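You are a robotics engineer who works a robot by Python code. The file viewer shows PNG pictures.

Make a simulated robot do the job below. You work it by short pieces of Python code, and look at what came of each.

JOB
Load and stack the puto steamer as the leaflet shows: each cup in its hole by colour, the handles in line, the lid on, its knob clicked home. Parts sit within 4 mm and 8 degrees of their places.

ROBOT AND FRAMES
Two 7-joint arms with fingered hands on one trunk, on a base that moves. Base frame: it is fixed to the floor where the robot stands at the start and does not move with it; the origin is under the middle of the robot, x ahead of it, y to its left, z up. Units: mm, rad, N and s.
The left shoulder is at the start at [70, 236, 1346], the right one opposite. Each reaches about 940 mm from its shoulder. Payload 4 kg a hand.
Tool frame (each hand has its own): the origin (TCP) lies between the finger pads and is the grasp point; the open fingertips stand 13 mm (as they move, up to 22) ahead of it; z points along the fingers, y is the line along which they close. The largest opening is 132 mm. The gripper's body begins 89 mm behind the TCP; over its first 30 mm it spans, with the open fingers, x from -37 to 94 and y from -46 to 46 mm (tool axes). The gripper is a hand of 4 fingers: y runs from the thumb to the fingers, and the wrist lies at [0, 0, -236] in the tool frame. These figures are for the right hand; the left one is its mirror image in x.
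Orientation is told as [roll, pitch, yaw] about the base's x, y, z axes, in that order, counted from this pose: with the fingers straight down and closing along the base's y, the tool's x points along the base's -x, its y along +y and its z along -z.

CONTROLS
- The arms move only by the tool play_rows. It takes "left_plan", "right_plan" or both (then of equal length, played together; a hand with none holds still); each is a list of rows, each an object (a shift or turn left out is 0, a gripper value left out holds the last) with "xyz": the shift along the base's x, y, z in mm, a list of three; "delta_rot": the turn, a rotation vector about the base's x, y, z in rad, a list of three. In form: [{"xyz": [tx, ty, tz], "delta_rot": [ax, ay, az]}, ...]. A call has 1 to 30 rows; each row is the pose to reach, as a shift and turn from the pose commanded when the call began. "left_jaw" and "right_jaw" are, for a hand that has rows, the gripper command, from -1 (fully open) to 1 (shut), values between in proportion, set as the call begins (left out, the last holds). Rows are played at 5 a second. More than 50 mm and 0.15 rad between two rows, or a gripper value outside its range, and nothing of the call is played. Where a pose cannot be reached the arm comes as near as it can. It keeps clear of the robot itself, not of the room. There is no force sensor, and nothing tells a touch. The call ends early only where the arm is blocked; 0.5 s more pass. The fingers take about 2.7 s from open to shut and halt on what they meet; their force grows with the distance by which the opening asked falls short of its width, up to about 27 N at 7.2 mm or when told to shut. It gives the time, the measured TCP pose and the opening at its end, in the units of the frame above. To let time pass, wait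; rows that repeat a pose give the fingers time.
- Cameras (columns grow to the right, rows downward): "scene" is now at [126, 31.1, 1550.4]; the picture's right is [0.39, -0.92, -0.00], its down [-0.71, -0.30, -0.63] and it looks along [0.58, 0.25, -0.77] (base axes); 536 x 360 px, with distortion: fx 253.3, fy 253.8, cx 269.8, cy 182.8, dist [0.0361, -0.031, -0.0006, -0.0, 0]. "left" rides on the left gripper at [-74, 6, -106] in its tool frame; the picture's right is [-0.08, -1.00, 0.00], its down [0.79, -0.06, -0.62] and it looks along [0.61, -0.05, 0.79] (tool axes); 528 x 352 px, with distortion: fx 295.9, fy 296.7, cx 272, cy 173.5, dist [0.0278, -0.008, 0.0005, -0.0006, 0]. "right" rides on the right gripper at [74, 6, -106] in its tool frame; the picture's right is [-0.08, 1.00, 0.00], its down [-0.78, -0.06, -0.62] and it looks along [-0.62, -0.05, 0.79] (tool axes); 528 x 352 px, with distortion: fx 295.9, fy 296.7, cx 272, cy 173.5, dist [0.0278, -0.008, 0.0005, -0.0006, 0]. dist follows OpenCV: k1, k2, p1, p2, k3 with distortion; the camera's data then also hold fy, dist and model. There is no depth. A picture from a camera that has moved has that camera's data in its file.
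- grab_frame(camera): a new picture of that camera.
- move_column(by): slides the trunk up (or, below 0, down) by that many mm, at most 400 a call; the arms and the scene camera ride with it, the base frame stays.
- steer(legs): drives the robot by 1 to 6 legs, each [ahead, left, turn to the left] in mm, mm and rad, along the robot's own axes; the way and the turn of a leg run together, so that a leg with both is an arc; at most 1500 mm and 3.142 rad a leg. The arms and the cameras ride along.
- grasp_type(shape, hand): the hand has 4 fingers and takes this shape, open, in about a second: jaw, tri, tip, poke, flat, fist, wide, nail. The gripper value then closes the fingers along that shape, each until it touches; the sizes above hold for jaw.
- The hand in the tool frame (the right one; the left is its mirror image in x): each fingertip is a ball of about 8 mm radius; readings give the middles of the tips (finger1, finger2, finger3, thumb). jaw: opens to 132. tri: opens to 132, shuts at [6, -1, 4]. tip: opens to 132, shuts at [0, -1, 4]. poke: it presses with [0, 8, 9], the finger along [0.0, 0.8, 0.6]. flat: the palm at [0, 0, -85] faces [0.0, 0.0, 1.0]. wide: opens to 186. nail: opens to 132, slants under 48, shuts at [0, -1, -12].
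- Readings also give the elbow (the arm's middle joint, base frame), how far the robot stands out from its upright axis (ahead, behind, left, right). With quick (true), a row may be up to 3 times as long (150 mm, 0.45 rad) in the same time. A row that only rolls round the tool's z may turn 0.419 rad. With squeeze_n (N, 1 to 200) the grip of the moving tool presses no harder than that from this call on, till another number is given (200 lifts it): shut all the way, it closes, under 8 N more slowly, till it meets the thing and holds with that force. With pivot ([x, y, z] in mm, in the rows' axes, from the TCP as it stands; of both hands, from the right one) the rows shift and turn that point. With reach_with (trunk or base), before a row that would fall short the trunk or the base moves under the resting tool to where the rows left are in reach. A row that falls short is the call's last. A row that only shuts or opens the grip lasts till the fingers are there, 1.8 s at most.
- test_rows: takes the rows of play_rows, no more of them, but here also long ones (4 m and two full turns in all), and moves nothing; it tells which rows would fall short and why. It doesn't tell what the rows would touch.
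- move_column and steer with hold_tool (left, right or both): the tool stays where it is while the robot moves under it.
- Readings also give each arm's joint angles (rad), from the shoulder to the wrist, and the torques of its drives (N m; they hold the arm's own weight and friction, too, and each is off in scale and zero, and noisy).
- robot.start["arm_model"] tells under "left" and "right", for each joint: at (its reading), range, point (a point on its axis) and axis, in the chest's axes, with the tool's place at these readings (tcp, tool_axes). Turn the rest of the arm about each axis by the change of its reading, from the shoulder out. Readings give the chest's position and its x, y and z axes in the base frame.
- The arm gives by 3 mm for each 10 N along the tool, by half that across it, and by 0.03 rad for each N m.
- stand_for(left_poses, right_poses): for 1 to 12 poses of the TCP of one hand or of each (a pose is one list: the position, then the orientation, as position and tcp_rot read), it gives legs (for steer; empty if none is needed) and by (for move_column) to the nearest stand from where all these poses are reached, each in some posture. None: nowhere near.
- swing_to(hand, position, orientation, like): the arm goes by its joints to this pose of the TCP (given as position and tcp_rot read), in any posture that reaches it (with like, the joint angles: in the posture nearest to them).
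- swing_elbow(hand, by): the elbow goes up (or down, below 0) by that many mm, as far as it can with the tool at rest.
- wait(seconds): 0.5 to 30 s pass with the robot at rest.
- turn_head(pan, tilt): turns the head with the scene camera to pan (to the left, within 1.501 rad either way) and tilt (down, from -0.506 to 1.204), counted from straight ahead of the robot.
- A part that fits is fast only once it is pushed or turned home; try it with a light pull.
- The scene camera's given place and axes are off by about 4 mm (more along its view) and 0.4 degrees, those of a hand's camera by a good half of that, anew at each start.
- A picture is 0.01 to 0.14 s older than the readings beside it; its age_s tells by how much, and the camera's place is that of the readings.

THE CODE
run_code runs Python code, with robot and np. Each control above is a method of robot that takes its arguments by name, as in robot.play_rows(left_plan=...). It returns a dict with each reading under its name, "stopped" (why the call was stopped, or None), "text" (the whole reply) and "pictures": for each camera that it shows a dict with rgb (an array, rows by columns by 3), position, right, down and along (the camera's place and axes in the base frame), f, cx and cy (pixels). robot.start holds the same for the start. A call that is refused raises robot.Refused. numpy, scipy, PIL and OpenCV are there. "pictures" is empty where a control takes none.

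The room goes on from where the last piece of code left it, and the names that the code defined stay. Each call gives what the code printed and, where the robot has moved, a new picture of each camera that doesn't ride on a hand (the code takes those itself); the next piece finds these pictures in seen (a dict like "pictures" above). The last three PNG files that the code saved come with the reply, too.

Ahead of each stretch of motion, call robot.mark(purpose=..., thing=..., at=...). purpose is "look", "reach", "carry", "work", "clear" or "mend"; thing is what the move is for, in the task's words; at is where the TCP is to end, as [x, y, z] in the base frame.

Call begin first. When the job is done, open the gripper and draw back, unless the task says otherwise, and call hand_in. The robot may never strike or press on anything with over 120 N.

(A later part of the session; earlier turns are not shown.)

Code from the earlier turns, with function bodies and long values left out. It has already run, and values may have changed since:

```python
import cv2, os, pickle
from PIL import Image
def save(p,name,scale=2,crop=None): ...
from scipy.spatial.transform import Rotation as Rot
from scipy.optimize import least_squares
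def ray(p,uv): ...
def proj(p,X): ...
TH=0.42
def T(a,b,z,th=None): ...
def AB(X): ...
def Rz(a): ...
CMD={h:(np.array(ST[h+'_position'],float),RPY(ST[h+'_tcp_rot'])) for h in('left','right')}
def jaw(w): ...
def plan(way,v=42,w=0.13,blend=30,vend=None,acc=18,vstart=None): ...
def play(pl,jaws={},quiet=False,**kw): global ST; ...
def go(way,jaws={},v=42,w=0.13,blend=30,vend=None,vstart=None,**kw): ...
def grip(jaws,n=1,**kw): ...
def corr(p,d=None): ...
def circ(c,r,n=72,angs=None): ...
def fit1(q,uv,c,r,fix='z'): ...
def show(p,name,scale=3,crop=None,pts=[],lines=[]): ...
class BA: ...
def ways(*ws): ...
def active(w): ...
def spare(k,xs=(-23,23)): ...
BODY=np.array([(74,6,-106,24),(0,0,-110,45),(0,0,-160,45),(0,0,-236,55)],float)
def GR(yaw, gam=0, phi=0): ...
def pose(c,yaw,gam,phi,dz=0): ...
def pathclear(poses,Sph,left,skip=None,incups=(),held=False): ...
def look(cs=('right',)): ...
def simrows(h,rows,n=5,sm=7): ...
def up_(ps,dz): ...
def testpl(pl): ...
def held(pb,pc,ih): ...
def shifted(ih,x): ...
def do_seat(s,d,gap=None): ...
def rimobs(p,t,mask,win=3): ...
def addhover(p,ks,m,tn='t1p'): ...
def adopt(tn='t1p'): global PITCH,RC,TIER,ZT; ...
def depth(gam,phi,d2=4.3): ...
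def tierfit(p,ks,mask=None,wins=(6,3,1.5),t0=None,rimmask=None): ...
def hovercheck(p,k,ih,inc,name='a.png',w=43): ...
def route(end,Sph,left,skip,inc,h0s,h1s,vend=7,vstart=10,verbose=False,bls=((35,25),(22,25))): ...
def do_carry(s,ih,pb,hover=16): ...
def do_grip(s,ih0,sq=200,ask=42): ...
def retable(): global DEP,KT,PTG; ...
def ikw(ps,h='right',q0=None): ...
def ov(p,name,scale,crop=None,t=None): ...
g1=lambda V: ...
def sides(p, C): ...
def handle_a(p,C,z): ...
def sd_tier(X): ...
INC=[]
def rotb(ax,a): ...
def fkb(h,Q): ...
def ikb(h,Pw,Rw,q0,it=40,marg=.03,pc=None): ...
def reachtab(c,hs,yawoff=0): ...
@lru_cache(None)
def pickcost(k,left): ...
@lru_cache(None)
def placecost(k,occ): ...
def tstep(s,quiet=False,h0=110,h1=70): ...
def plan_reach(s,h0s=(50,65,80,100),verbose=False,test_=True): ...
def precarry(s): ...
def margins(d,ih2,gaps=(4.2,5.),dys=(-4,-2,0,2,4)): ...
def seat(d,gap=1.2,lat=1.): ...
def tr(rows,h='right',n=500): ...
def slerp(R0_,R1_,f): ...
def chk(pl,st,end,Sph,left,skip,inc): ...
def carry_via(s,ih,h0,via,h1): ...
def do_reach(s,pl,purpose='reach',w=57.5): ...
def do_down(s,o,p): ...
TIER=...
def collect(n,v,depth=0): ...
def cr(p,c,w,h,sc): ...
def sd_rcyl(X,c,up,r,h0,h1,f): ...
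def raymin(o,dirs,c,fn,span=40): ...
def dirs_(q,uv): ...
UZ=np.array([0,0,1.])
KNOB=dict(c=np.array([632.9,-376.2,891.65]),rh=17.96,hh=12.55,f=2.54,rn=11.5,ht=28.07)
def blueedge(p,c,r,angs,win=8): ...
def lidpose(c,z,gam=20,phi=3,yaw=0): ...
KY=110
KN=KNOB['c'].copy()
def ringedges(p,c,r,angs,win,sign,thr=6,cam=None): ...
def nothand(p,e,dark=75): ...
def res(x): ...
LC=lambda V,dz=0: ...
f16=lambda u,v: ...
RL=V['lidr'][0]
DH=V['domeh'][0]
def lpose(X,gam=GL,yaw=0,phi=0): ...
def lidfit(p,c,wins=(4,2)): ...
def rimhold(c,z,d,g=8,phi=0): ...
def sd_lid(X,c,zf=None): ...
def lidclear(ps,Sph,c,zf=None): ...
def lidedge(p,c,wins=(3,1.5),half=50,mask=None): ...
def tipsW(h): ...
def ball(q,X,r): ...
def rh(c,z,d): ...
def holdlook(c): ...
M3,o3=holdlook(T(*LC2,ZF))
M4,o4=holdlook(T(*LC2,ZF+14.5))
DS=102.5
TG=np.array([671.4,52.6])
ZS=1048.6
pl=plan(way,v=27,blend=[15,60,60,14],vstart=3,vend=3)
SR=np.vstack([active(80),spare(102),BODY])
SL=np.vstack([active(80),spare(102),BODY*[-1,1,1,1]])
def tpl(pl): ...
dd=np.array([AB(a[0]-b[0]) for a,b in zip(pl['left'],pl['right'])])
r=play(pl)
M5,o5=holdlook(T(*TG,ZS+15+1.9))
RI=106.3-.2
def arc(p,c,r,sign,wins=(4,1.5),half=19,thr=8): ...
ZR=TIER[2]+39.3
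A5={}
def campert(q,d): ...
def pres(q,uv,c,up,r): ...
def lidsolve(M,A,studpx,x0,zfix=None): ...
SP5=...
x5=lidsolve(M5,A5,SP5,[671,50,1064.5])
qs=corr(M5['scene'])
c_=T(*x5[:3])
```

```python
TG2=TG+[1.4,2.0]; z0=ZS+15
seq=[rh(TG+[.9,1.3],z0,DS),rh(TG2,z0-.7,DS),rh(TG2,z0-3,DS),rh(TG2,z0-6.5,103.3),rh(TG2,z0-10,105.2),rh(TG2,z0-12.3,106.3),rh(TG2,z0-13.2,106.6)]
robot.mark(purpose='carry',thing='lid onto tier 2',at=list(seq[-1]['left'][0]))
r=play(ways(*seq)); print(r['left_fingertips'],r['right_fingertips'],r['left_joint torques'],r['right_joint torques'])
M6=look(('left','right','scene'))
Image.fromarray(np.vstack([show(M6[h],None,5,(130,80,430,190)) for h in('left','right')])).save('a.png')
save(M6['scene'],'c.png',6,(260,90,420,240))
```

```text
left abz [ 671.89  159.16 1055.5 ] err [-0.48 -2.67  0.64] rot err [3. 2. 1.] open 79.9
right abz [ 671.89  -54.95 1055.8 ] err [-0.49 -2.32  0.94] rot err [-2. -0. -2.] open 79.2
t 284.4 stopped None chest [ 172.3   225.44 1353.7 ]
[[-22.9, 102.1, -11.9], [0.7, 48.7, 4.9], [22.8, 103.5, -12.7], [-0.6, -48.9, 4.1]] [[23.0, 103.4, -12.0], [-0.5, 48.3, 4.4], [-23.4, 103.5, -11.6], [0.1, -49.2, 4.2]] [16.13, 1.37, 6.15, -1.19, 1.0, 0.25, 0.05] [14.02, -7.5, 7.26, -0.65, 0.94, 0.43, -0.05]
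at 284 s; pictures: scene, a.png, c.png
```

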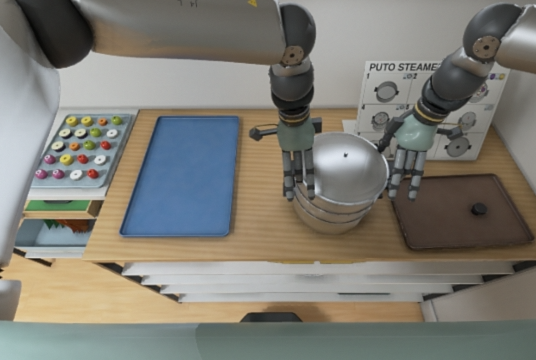

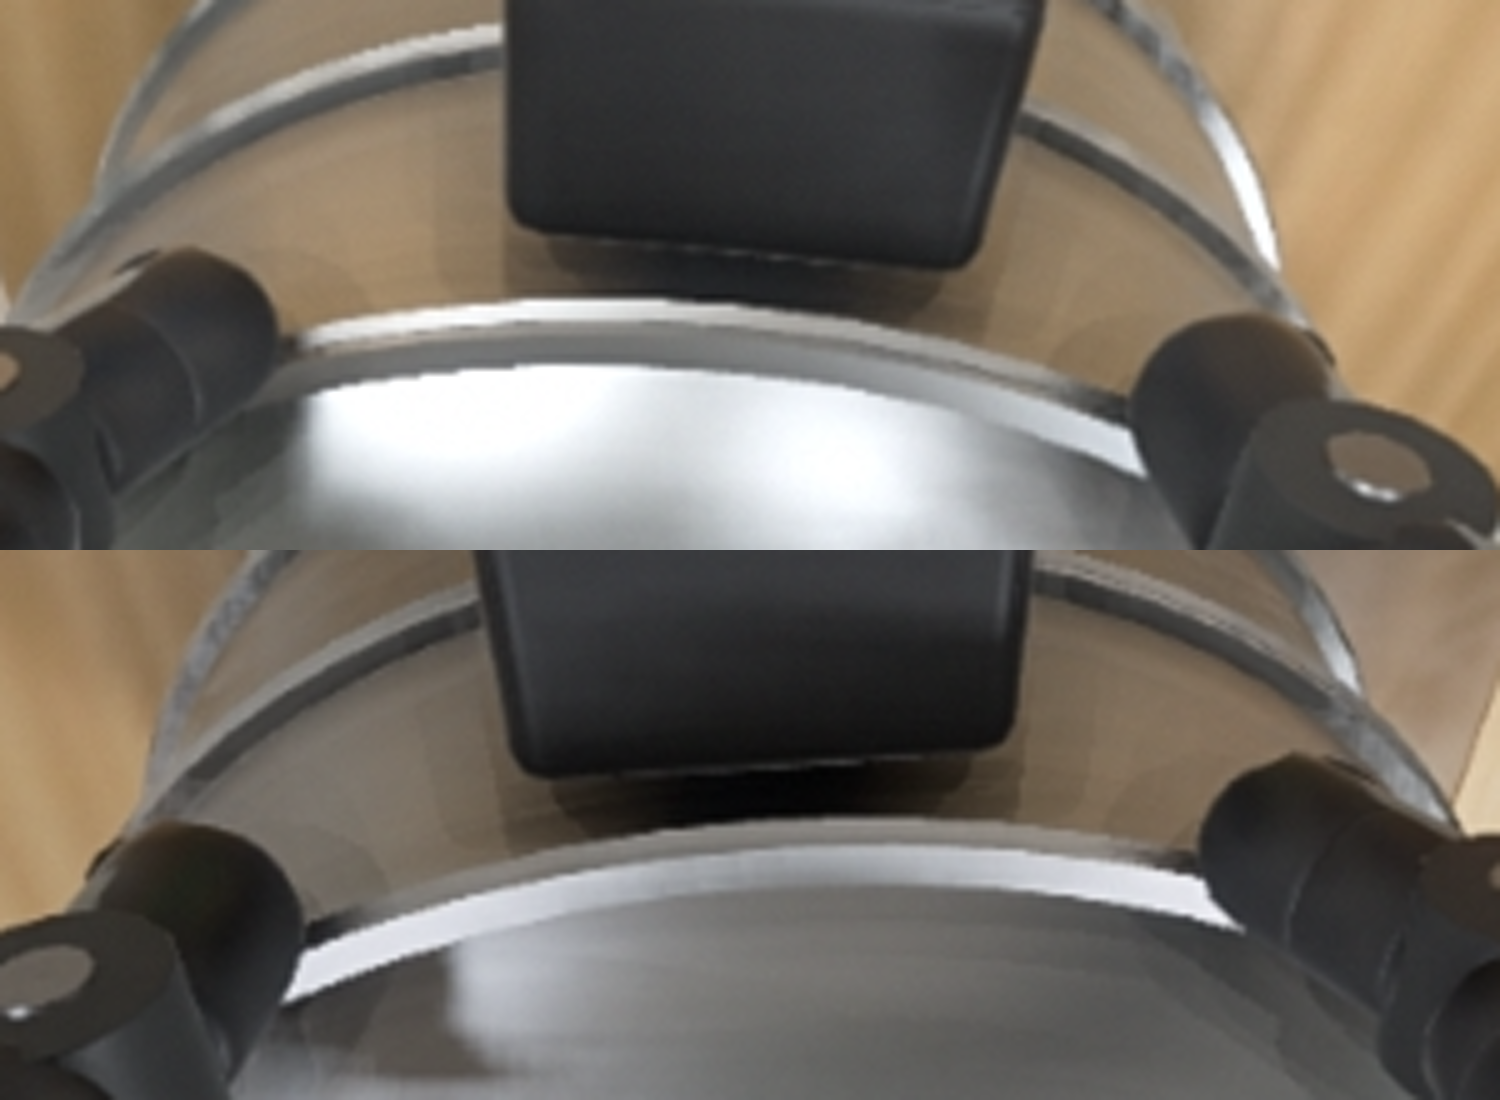

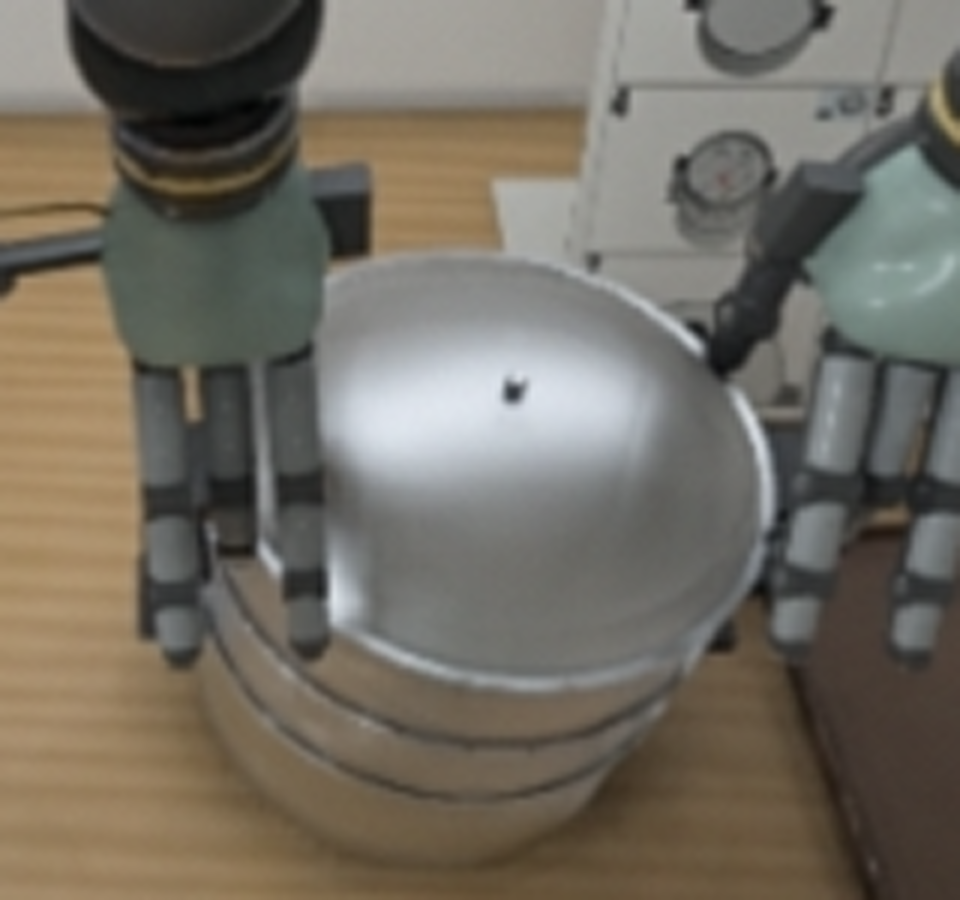

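```python
def arcs2(p,c,r,sign,angs,wins=(2.5,1.5),thr=5):
    q=corr(p); v=AB(np.array(q['position']))[:2]-AB(c)[:2]; an=np.degrees(np.arctan2(v[1],v[0]))
    for w_ in wins:
        e=ringedges(p,c,r,an+angs,w_,sign,thr); c,_,f=fit1(q,e,c,r,'zr')
    e=e[abs(f)<.5]; c,_,f=fit1(q,e,c,r,'zr'); return c,e
def stackcheck(M,hs=('left','right'),scale=4,crop=(110,40,450,200),half=19):
    ims=[]
    for h in hs:
        p=M[h]; a1=np.arange(-half,half+.1,.75); a2=np.r_[np.arange(-42,-22,.75),np.arange(22,42,.75)]
        cl,el=arcs2(p,T(*TIER[:2],ZR+1.6),RI,0,a1); c2_,e2_=arcs2(p,T(*TIER[:2],ZR-2.9),110.35,-1,a1)
        c1_,e1_=arcs2(p,T(*TIER[:2],ZR-51.8),110.35,1,a2)
        print(h,'lid',AB(cl)[:2],len(el),'tier2',AB(c2_)[:2],len(e2_),'tier1',AB(c1_)[:2],len(e1_)); ims.append(show(p,None,scale,crop,pts=[el,e2_,e1_]))
    Image.fromarray(np.vstack(ims)).save('a.png')
for h in M5:
    if h!='scene': print('before',h,AB(arcs2(M5[h],T(*TIER[:2],ZR-2.9),110.35,-1,np.arange(-19,19,.75))[0])[:2],AB(arcs2(M5[h],T(*TIER[:2],ZR-51.8),110.35,1,np.r_[np.arange(-42,-22,.75),np.arange(22,42,.75)])[0])[:2])
stackcheck(M6)
Image.fromarray(np.hstack([show(M6['left'],None,16,(237,295,277,340)),show(M6['right'],None,16,(274,295,314,340))])).save('c.png')
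```

```text
before left [671.91  52.34] [671.66  51.5 ]
before right [672.02  52.62] [672.14  53.4 ]
left lid [671.09  52.46] 50 tier2 [671.78  52.51] 51 tier1 [671.66  51.34] 53
right lid [670.84  51.5 ] 51 tier2 [670.98  51.97] 49 tier1 [671.17  52.58] 54
at 284 s; pictures: a.png, c.png
```

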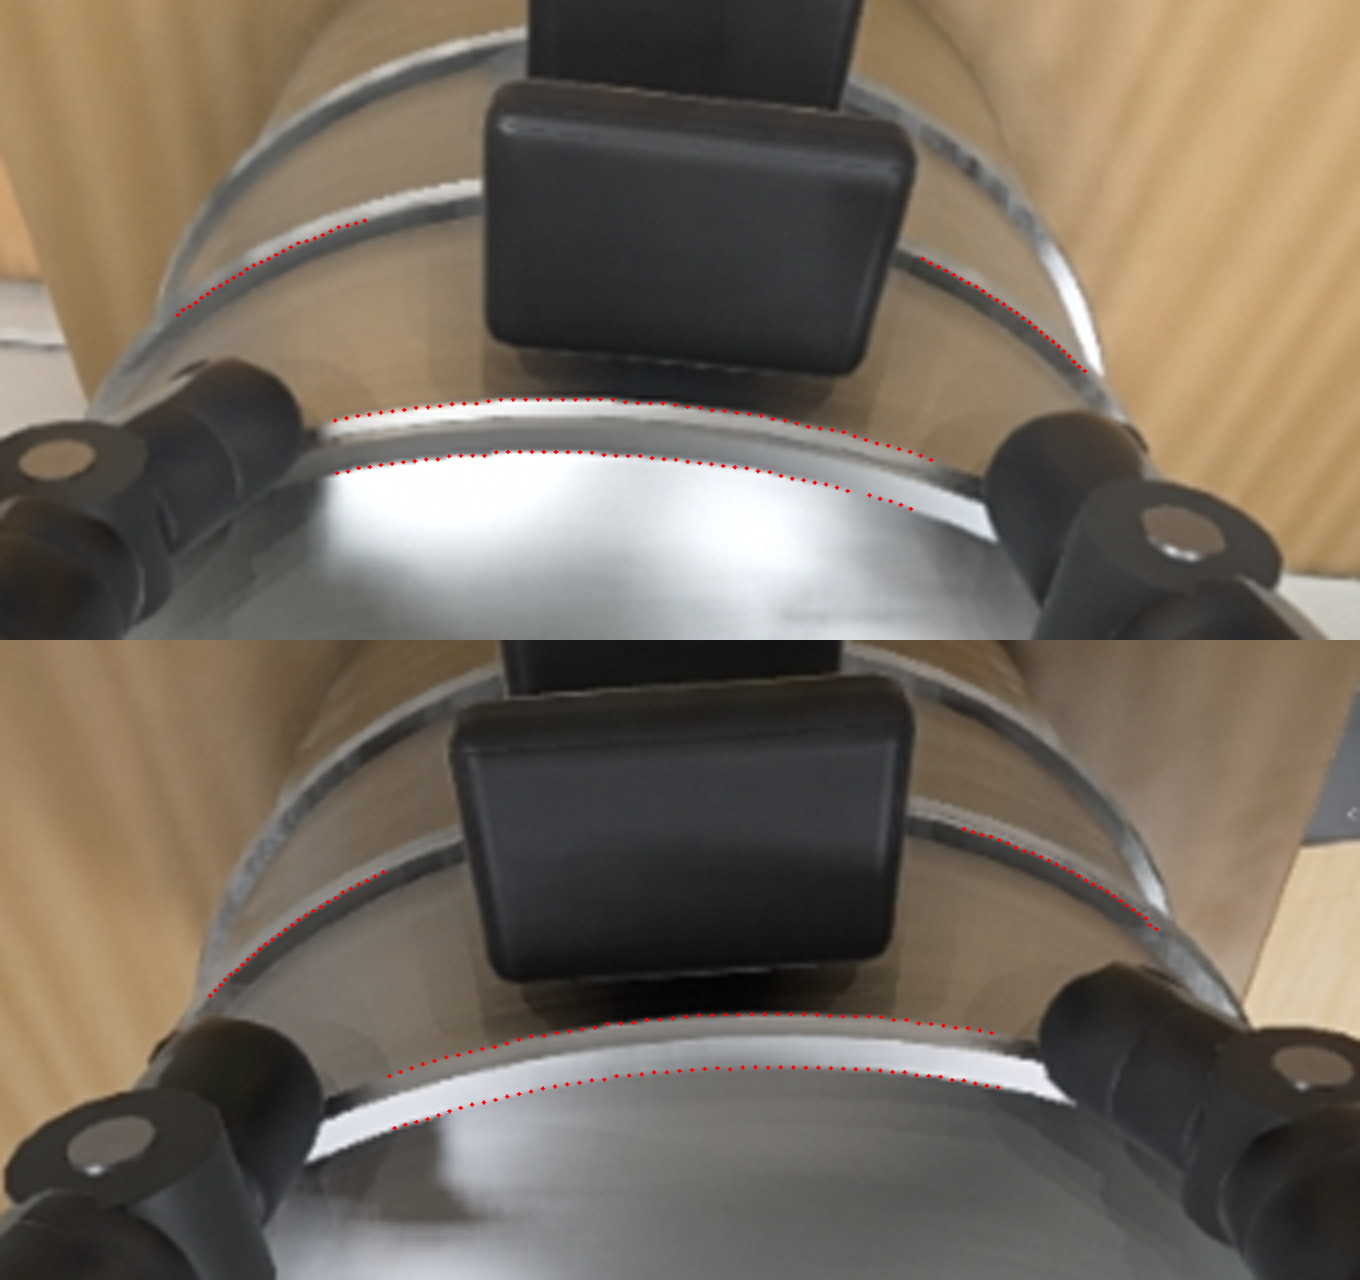

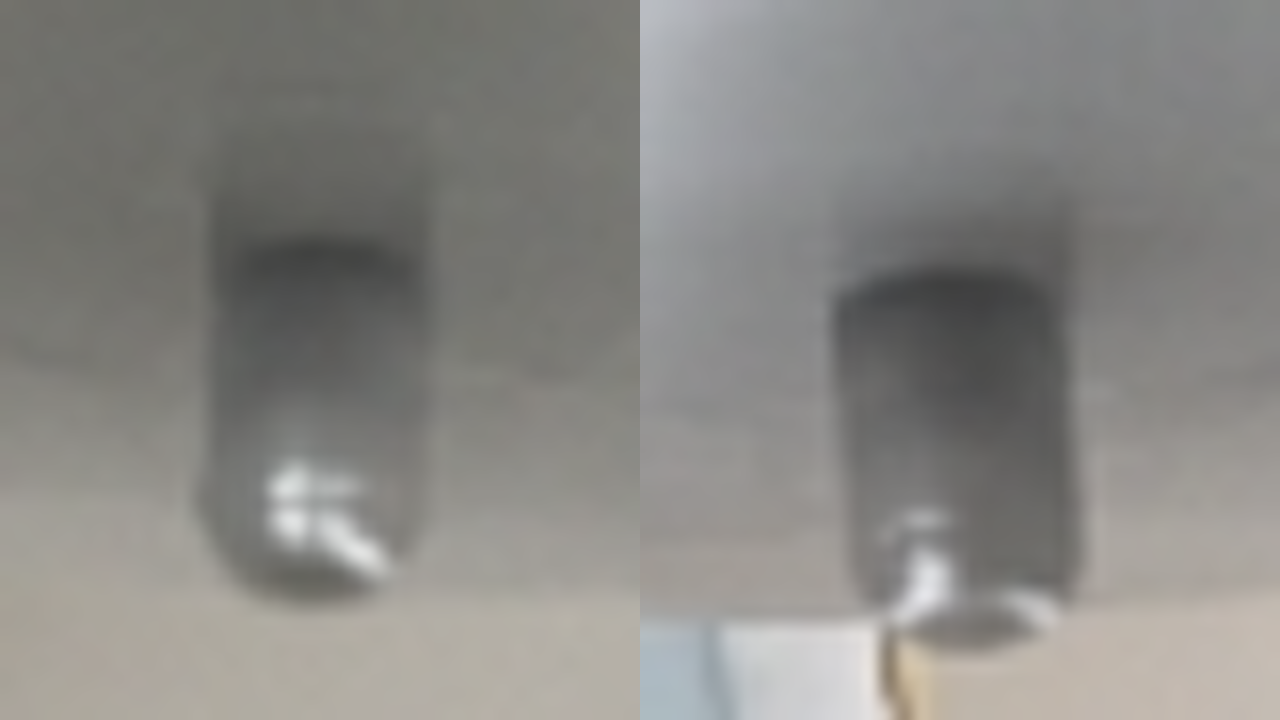

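```python
o1=rh(TG2,z0-12,114); 
RLo=Rz(TH)@GR(90,-25,1); LOBS=(T(671.4,192,1090),RLo)
kp=pose(np.r_[632.8,-377.2,KN[2]-5],KY,0,2)
pL=plan({'left':[o1['left'],LOBS]},blend=3,vstart=4,v=20)['left']
pR=plan({'right':[o1['right'],(o1['right'][0]+T(0,-70,12),o1['right'][1]),up_(kp,75),up_(kp,34)]},blend=[3,35,30],vstart=6,vend=12)['right']
n=max(len(pL),len(pR)); pl={'left':(pL+[pL[-1]]*n)[:n],'right':(pR+[pR[-1]]*n)[:n]}
print(np.array([AB(x[0]) for x in pl['right']]).round().T); print(np.array([AB(x[0]) for x in pL]).round().T)
ZL=ZR+1.6
for h,S_ in(('right',SR),('left',SL)):
    ps=simrows(h,pl[h],n=1,sm=4); print(h,np.minimum(pathclear(ps,S_,[],None,INC),lidclear(ps,S_,TIER[:2],ZL)).round())
assert testpl(pl)
robot.mark(purpose='clear',thing='lid',at=list(pl['right'][2][0]))
robot.mark(purpose='reach',thing='knob',at=list(kp[0]))
r=play(pl)
K1=look(('left','right','scene')); pr=K1['right']; qr=corr(pr)
ek=ringedges(pr,T(632.8,-377.2,KN[2]-2.3),17.9,np.arange(KY-85,KY+85,5),2.5,1,4); ck,_,f=fit1(qr,ek,T(*KN[:2],KN[2]-2.3),17.8,'zr'); print('knob',AB(ck),len(ek),np.median(abs(f)))
show(pr,'b.png',2,pts=[ek],lines=[proj(qr,circ(ck,17.9))]); q=corr(K1['left'])
show(K1['left'],'a.png',3,lines=[proj(q,circ(T(671.2,52.2,ZL+DH+z),4.6)) for z in(0,8.3)]);
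```

```text
[[ 672.  672.  672.  672.  670.  665.  660.  654.  648.  642.  636.  633.  633.  633.]
 [ -59.  -71.  -89. -112. -141. -173. -209. -246. -283. -320. -356. -376. -377. -377.]
 [1056. 1058. 1061. 1064. 1061. 1050. 1035. 1020. 1005.  989.  974.  953.  933.  925.]]
[[ 672.  672.  672.  672.  671.]
 [ 167.  173.  179.  187.  192.]
 [1056. 1061. 1070. 1082. 1090.]]
right [-4. -4. -2.  1.  8. 18. 26. 44. 44. 44. 44. 44. 44. 44. 44. 44. 41. 36. 34. 34.]
left [-1. -1. -0.  3.  8. 17. 26. 34. 40. 42. 42. 42. 42. 42. 42. 42. 42. 42. 42. 42.]
left abz [ 670.03  191.53 1091.3 ] err [-1.37 -0.47  1.3 ] rot err [ 3. -2.  2.] open 80.6
right abz [ 632.51 -377.09  923.7 ] err [-0.24  0.13 -1.15] rot err [-3.  1. -1.] open 80.3
t 288.4 stopped None chest [ 172.15  223.64 1349.3 ]
knob [ 633.81 -377.16  889.35] 29 0.14237693153967085
at 288 s; pictures: scene, b.png, a.png
```

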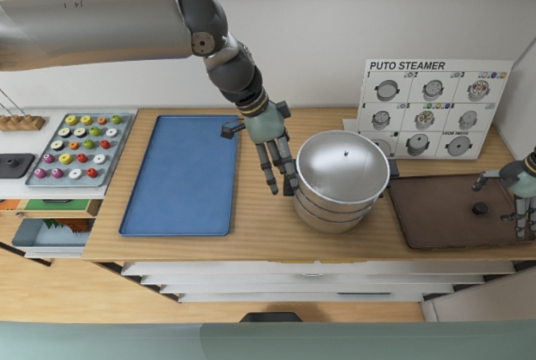

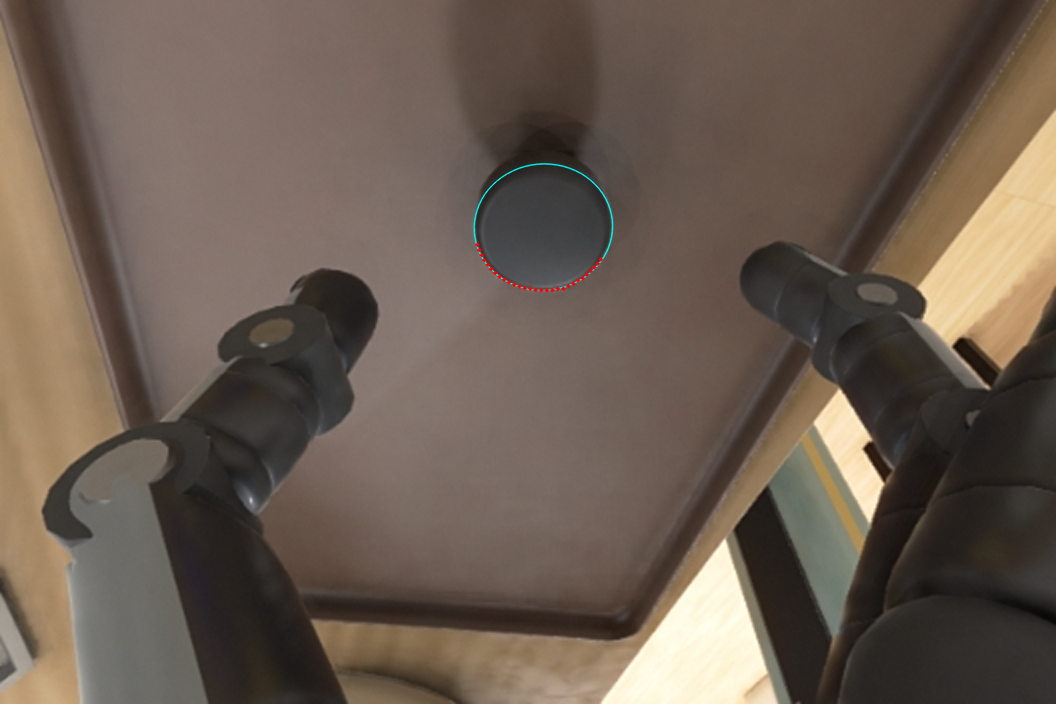

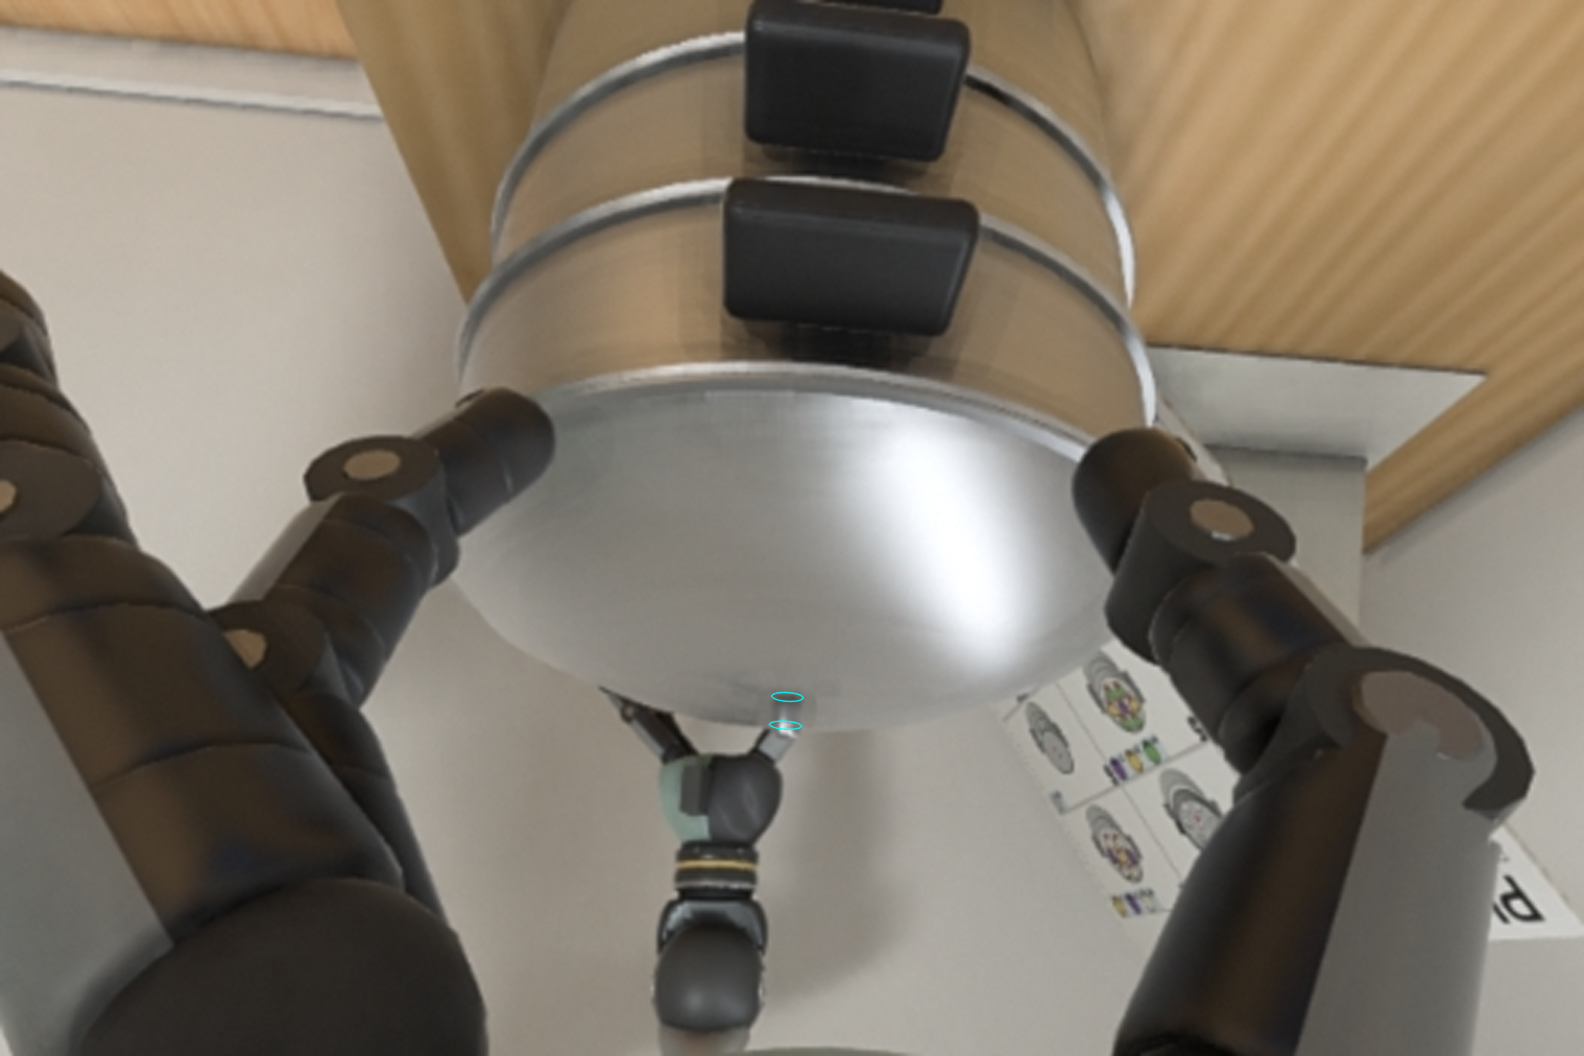

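```python
kp=pose(np.r_[AB(ck)[:2],KN[2]-5],KY,0,2); kp=(kp[0]+.3*(CMD['right'][0]-pr['tcp'][0]),kp[1])
r=go({'right':[up_(kp,18),kp]},{'right':jaw(46)},v=11,blend=4,vend=4,vstart=10)
K2=look(('right',))
r=grip({'right':jaw(29.5)},squeeze_n=200); print(r['right_fingertips'])
K3=look(('right',))
def bright(im,g=130): return np.clip(255*(im.astype(float)/g)**.7,0,255).astype(np.uint8)
def kshow(p,crop=(215,90,335,200),sc=7,**k):
    p2=dict(p); p2['rgb']=bright(p['rgb']); return show(p2,None,sc,crop,**k)
Image.fromarray(np.hstack([kshow(K2['right']),kshow(K3['right'])])).save('a.png')
```

```text
right abz [ 634.56 -377.89  890.1 ] err [ 0.78 -0.8  -0.94] rot err [-3.  2.  1.] open 46.3
t 289.6 stopped None chest [ 172.3   223.47 1349.3 ]
right abz [ 634.52 -377.98  890.3 ] err [ 0.74 -0.89 -0.74] rot err [-4.  1.  0.] open 31.0
t 290.9 stopped None chest [ 172.2   223.51 1349.3 ]
[[22.8, 93.6, -5.3], [0.2, 22.0, 5.1], [-22.6, 92.8, -5.1], [-0.9, -25.2, 2.8]]
at 291 s; pictures: scene, a.png
```

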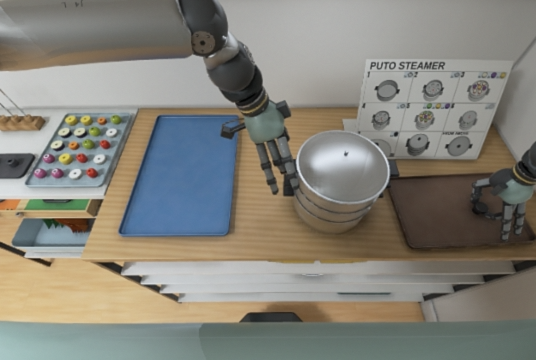

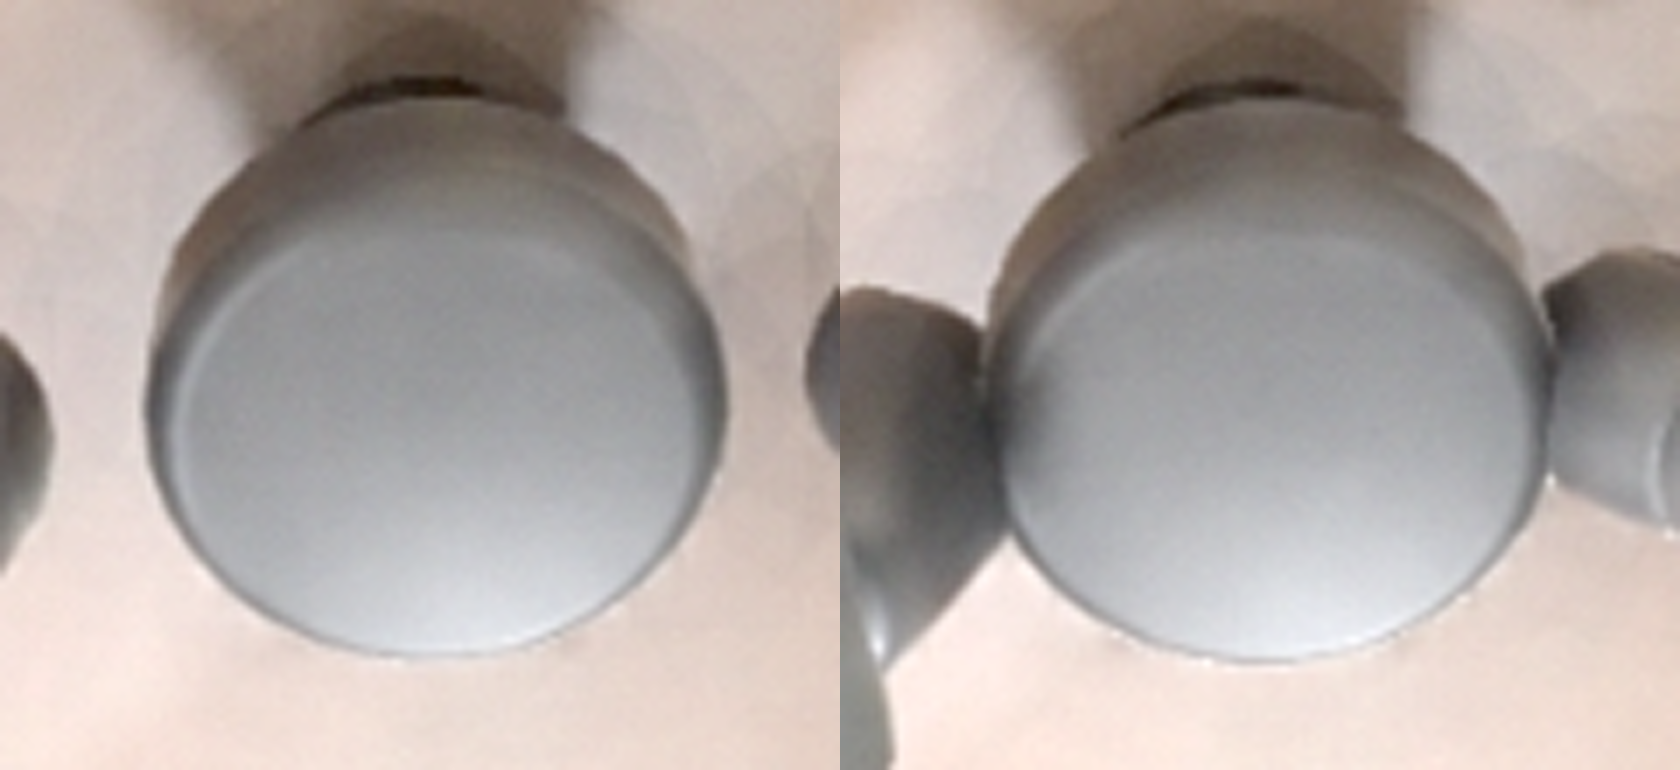

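```python
f7=lambda L,x0=840:np.array([[215+(u-x0+.5)/7-.5,90+(v+.5)/7-.5] for u,v in L])
he=f7([(1000,280),(1050,200),(1120,137),(1200,105),(1270,97),(1340,103),(1410,128),(1480,190),(1525,270),(1530,520),(1470,595),(1380,647),(1270,662),(1160,647),(1070,595),(1015,535)]); ne=f7([(1170,100),(1215,84),(1260,78),(1310,85)])
def knobres(q,c,up,he,ne):
    o=np.array(q['position']); r_=[]
    if len(he): r_+=list(raymin(o,ray(q,he),c,lambda X:sd_rcyl(X,c,up,KNOB['rh'],-KNOB['hh'],0,KNOB['f'])))
    if len(ne): r_+=list(raymin(o,ray(q,ne),c,lambda X:sd_rcyl(X,c,up,KNOB['rn'],-KNOB['ht'],0,.5),50))
    return np.array(r_)
p=K3['right']; q=corr(p); pt,Rt=p['tcp']
s_=least_squares(lambda x:np.r_[knobres(q,x,UZ,he,ne)/.2,(x[2]-KN[2])/.8],T(*AB(ck)[:2],KN[2]),diff_step=1e-5); print(AB(s_.x),s_.fun.round(1))
KC=Rt.T@(s_.x-pt); KU=Rt.T@UZ; print('in hand',KC,KU)
STUDT=np.array([671.3,52.2,ZL+DH+10.7]); KYP=130
def kpose(c,gap,yaw=None):
    R=Rz(TH)@GR(KYP if yaw is None else yaw,0,2); return (T(c[0],c[1],c[2]+gap)-R@(KC-KNOB['ht']*KU),R)
end=kpose(STUDT,15); st=CMD['right']
pl=plan({'right':[up_(st,60),(T(655,-170,1125),slerp(st[1],end[1],.55)),up_(end,22),end]},blend=[30,70,16],vstart=8,vend=5)
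print(len(pl['right'])); print(np.array([AB(x[0]) for x in pl['right']]).round().T)
SK=np.vstack([active(31),spare(88),spare(102),BODY,[list(KC-6*KU)+[19],list(KC-20*KU)+[14]]]); ps=simrows('right',pl['right'],n=2,sm=8)
print(np.minimum(pathclear(ps,SK,[],'knob',INC),lidclear(ps,SK,TIER[:2],ZL)).round())
assert testpl(pl)
robot.mark(purpose='carry',thing="knob onto the lid's stud",at=list(kpose(STUDT,-10.7)[0]))
r=play(pl); print(r['right_fingertips'],r['right_joint torques'])
K4=look(('right','left','scene'))
Image.fromarray(np.hstack([kshow(K3['right'],(215,60,335,200)),show(K4['right'],None,7,(215,60,335,200))])).save('a.png')
Image.fromarray(show(K4['left'],None,9,(195,215,335,325))[::-1]).save('b.png')
```

```text
[ 634.49 -377.96  891.27] [-0.7 -1.3  0.4  0.7  0.6  1.   0.8 -1.6 -2.7 -0.4  1.1  1.6 -0.1  0.2 -0.9 -0.7  0.6 -0.   0.2  0.4 -0.5]
in hand [ 0.16 -0.15 -0.86] [ 0.    0.04 -1.  ]
20
[[ 634.  634.  634.  635.  638.  641.  644.  648.  651.  654.  657.  660.  663.  665.  667.  669.  670.  671.  671.  671.]
 [-377. -377. -376. -362. -335. -304. -273. -242. -211. -177. -140. -101.  -63.  -31.   -3.   20.   39.   51.   52.   52.]
 [ 899.  914.  936.  962.  987. 1013. 1038. 1065. 1090. 1111. 1126. 1136. 1141. 1146. 1151. 1154. 1157. 1152. 1142. 1137.]]
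Traceback (most recent call last):
  File "code173", line 18, in <module>
    SK=np.vstack([active(31),spare(88),spare(102),BODY,[list(KC-6*KU)+[19],list(KC-20*KU)+[14]]]); ps=simrows('right',pl['right'],n=2,sm=8)
                             ~~~~~^^^^
  File "code31", line 14, in spare
    return np.array(sum([chain([(x,)+p for p in SP[k]]+[(x,30,-88)],[8,8.5,10,11]) for x in xs],[]))
                                                ~~^^^
KeyError: 88
at 291 s; pictures: none, as the robot has not moved
```

```python
SK=np.vstack([active(31),spare(84),spare(102),BODY,[list(KC-6*KU)+[19],list(KC-20*KU)+[12]]]); ps=simrows('right',pl['right'],n=2,sm=8)
cl=np.minimum(pathclear(ps,SK,[],'knob',INC),lidclear(ps,SK,TIER[:2],ZL)); print(cl.round()); assert cl[12:-14].min()>15 and cl[-14:].min()>8
assert testpl(pl)
robot.mark(purpose='carry',thing="knob onto the lid's stud",at=list(kpose(STUDT,-10.7)[0]))
r=play(pl); print(r['right_fingertips'],r['right_joint torques'])
K4=look(('right','left','scene'))
Image.fromarray(np.hstack([kshow(K3['right'],(215,60,335,200)),show(K4['right'],None,7,(215,60,335,200))])).save('a.png')
Image.fromarray(show(K4['left'],None,9,(195,215,335,325))[::-1]).save('b.png')
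```

```text
[-6. -6. -6. -5. -3.  0.  4. 10. 17. 26. 36. 44. 44. 44. 44. 44. 44. 44. 44. 44. 44. 44. 44. 44. 44. 44. 44. 44. 44. 44. 44. 53. 48. 45. 43. 42. 41. 36. 32.
 28. 26. 23. 21. 19. 16. 14. 13. 13. 12. 12.]
right abz [ 671.83   53.07 1136.9 ] err [0.79 0.96 0.01] rot err [ 2.  3. -5.] open 30.0
t 296.1 stopped None chest [ 171.72  226.35 1352.2 ]
[[22.9, 85.0, 0.7], [0.2, 22.0, 5.1], [-23.5, 84.7, 0.7], [0.2, -25.7, 3.5]] [15.4, -2.09, 6.26, -4.06, -0.02, -0.1, -0.03]
at 296 s; pictures: scene, a.png, b.png
```

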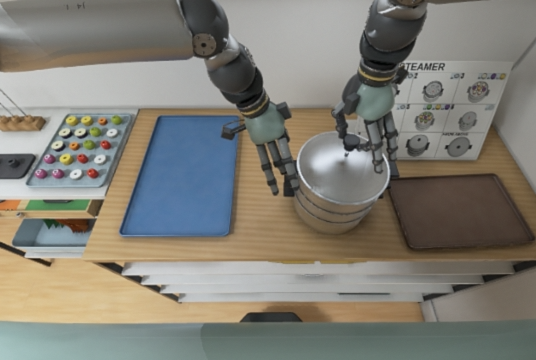

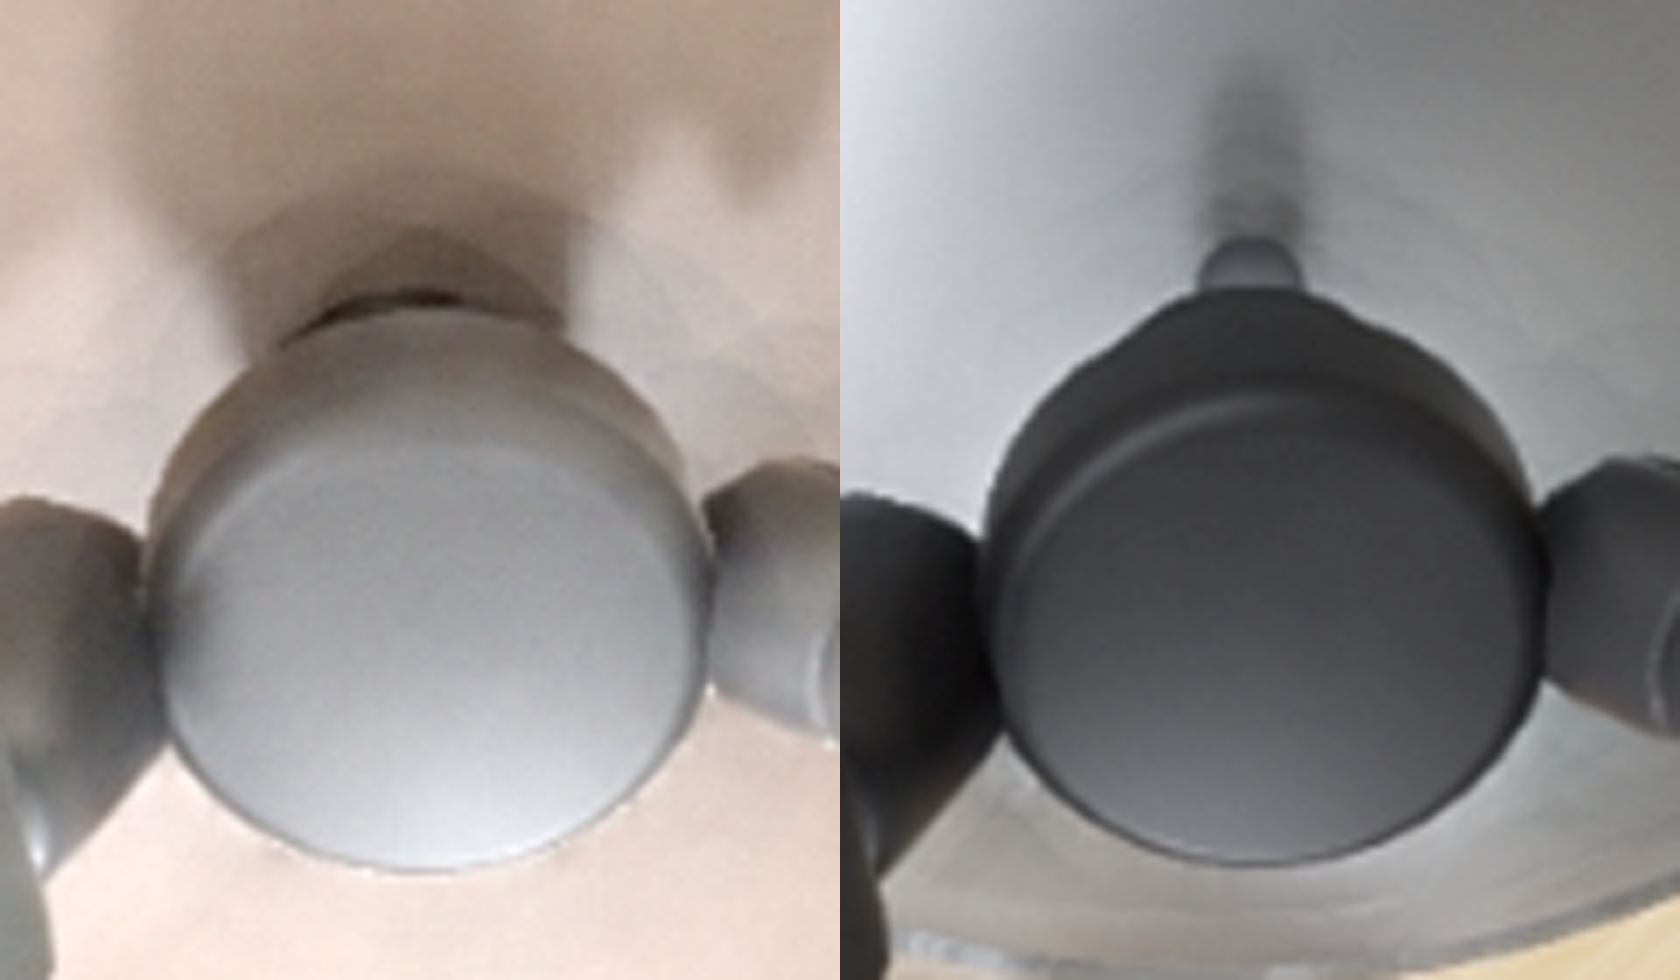

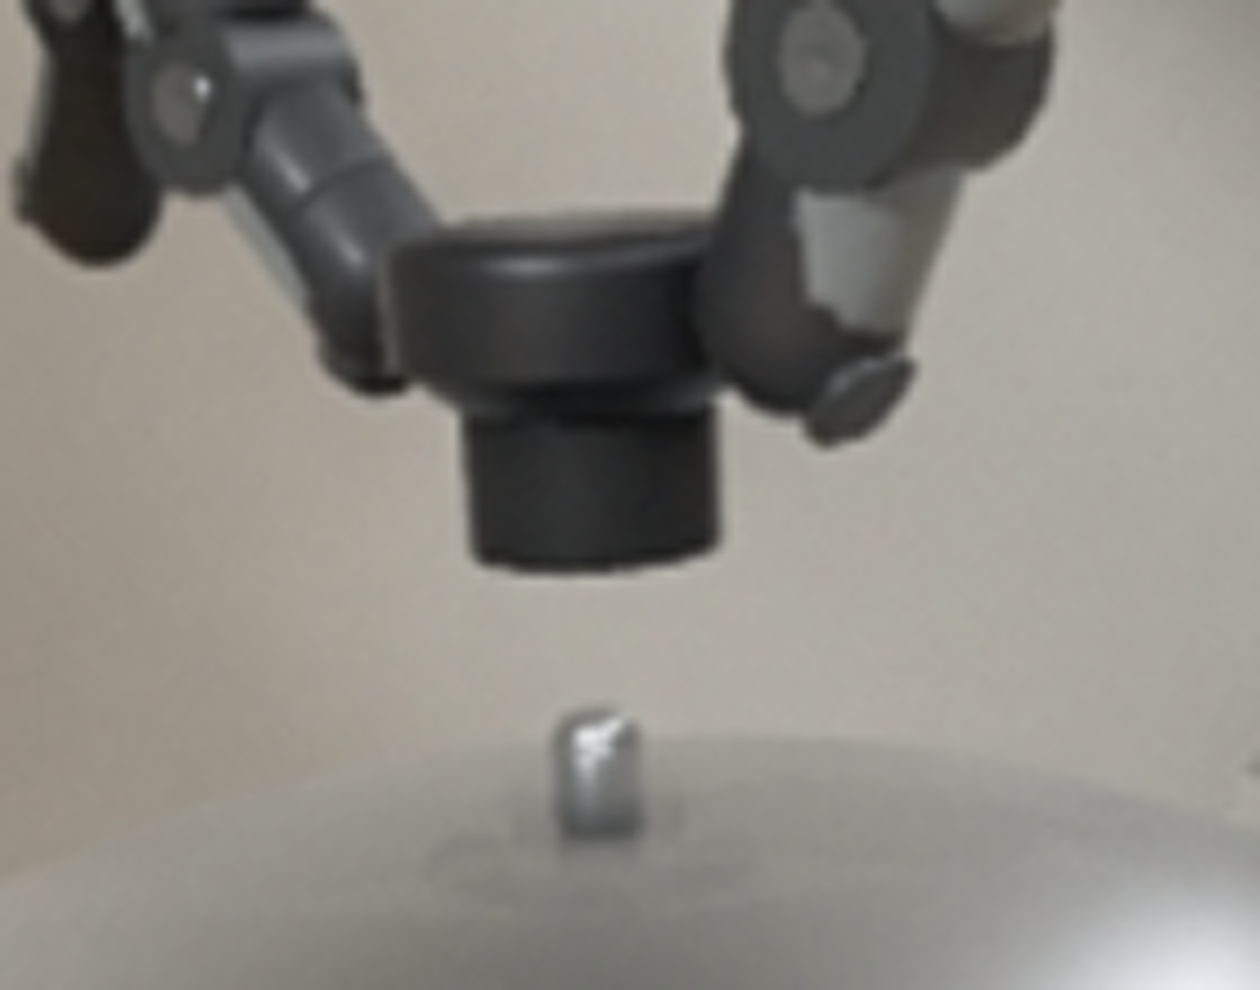

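```python
def refine(p,U,win=1.2):
    im=cv2.GaussianBlur(p['rgb'].astype(np.float32).mean(2),(0,0),.6); gx=cv2.Sobel(im,cv2.CV_32F,1,0); gy=cv2.Sobel(im,cv2.CV_32F,0,1); out=[]
    S=lambda I,P_:cv2.remap(I,P_[:,0].astype(np.float32)[None],P_[:,1].astype(np.float32)[None],cv2.INTER_CUBIC)[0]
    for u in U:
        n=np.array([S(gx,u[None])[0],S(gy,u[None])[0]]); n/=np.linalg.norm(n); ts=np.arange(-win-.5,win+.51,.125); P_=u+np.outer(ts,n); g=np.gradient(S(im,P_)); w=np.maximum(g-.6*g.max(),0); out.append((P_*w[:,None]).sum(0)/w.sum())
    return np.array(out)
fl=lambda L:refine(K4['left'],np.array([[195+(u+.5)/9-.5,215+(989-v+.5)/9-.5] for u,v in L]))
fr=lambda L:refine(K4['right'],np.array([[215+(u-840+.5)/7-.5,60+(v+.5)/7-.5] for u,v in L]))
OBS={'left':dict(he=fl([(470,218),(560,213),(660,211),(386,300),(389,335)]),ne=fl([(464,430),(467,470),(470,510),(716,430),(718,470),(719,520),(520,570),(580,573),(650,567),(700,556)]),st=fl([(557,755),(558,780),(559,810),(637,755),(639,780),(640,810),(600,840)])),
'right':dict(he=fr([(990,490),(1020,425),(1070,372),(1420,345),(1480,400),(1522,470),(1020,748),(1050,785),(1130,843),(1260,866),(1380,845),(1460,795),(1520,720)]),ne=fr([(1150,320),(1185,297),(1230,286),(1270,286),(1310,295),(1345,315)]),st=fr([(1202,270),(1218,246),(1250,235),(1285,246),(1301,270)]))}
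Qs={}
for h in OBS: Qs[h]=dict(corr(K4[h])); Qs[h]['pivot']=T(671,52,1100)
pt,Rt=K4['right']['tcp']; c0=pt+Rt@KC; u0=Rt@KU; print('expected',AB(c0),np.degrees(AB(u0)[:2]))
def res(x):
    c=T(*x[:3]); up=T(np.radians(x[3]),np.radians(x[4]),1); up/=np.linalg.norm(up); sb=T(*x[5:8]); KNOB['ht']=x[8]; rs=x[9]; o=list((x[3:5]-np.degrees(AB(u0)[:2]))/1.)+[(x[8]-28.07)/.3,(rs-4.6)/.15]
    for j,h in enumerate(OBS):
        q=campert(Qs[h],np.r_[x[10+3*j:13+3*j],0,0,0]); o+=list(x[10+3*j:13+3*j]/1.); sg=.15 if h=='right' else .22
        o+=list(knobres(q,c,up,OBS[h]['he'],OBS[h]['ne'])/sg)
        o+=list(raymin(np.array(q['position']),ray(q,OBS[h]['st']),sb,lambda X:sd_rcyl(X,sb,UZ,rs,0,9.5,.1),25)/sg)
    return np.array(o)
x0=np.r_[AB(c0),np.degrees(AB(u0)[:2]),STUDT-[0,0,10.7],28.07,4.6,np.zeros(6)]
def nj(f,x,h=.05):
    return np.array([(f(x+h*e)-f(x-h*e))/(2*h) for e in np.eye(len(x))]).T
s_=least_squares(res,x0,jac=lambda x:nj(res,x),loss='soft_l1',f_scale=1.5); x=s_.x; res(x); C=np.linalg.inv(s_.jac.T@s_.jac)
def offs(x):
    up=np.array([np.radians(x[3]),np.radians(x[4]),1]); return x[5:8]-(x[:3]-x[8]*up)
Jd=nj(offs,x); print(x.round(2)); print('stud base - neck bottom',offs(x),'+-',np.sqrt(np.diag(Jd@C@Jd.T))); print(s_.fun.round(1))
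ims=[]
for j,(h,crop,sc) in enumerate((('left',(235,225,295,310),10),('right',(225,85,325,170),10))):
    q=campert(Qs[h],np.r_[x[10+3*j:13+3*j],0,0,0]); c=T(*x[:3]); up=T(np.radians(x[3]),np.radians(x[4]),1); sb=T(*x[5:8])
    ims.append(show(K4[h],None,sc,crop,pts=list(OBS[h].values()),lines=[proj(q,circ(c-x[8]*up,11.5)),proj(q,circ(c-2.5*up,17.96)),proj(q,circ(sb,x[9]))]))
Image.fromarray(np.hstack(ims)).save('a.png')
```

```text
expected [ 671.95   52.81 1138.01] [ 0.21 -0.35]
[ 672.49   52.57 1137.78   -0.14   -0.31  671.11   52.65 1083.46   27.84    4.35   -0.3     0.34   -0.1     0.3    -0.27    0.11]
stud base - neck bottom [ -1.46  -0.07 -26.48] +- [0.13 0.22 0.27]
[-0.3  0.  -0.8 -1.7 -0.3  0.3 -0.1 -0.3 -0.7 -0.6 -4.3  1.1  0.8  0.8  0.6  0.9  0.9  0.4 -0.1 -0.1 -0.7 -0.8 -0.4 -1.   0.  -0.1 -0.6 -1.  -0.1  0.3 -0.3
  0.1 -0.5 -0.3  0.  -0.3 -0.6 -0.7 -0.5 -0.3  0.4  0.7  0.7 -0.4 -0.5  0.1  0.5 -0.1 -0.2  0.8  1.2  0.5  0.1 -1.   0.3  0.2]
at 296 s; pictures: a.png
```

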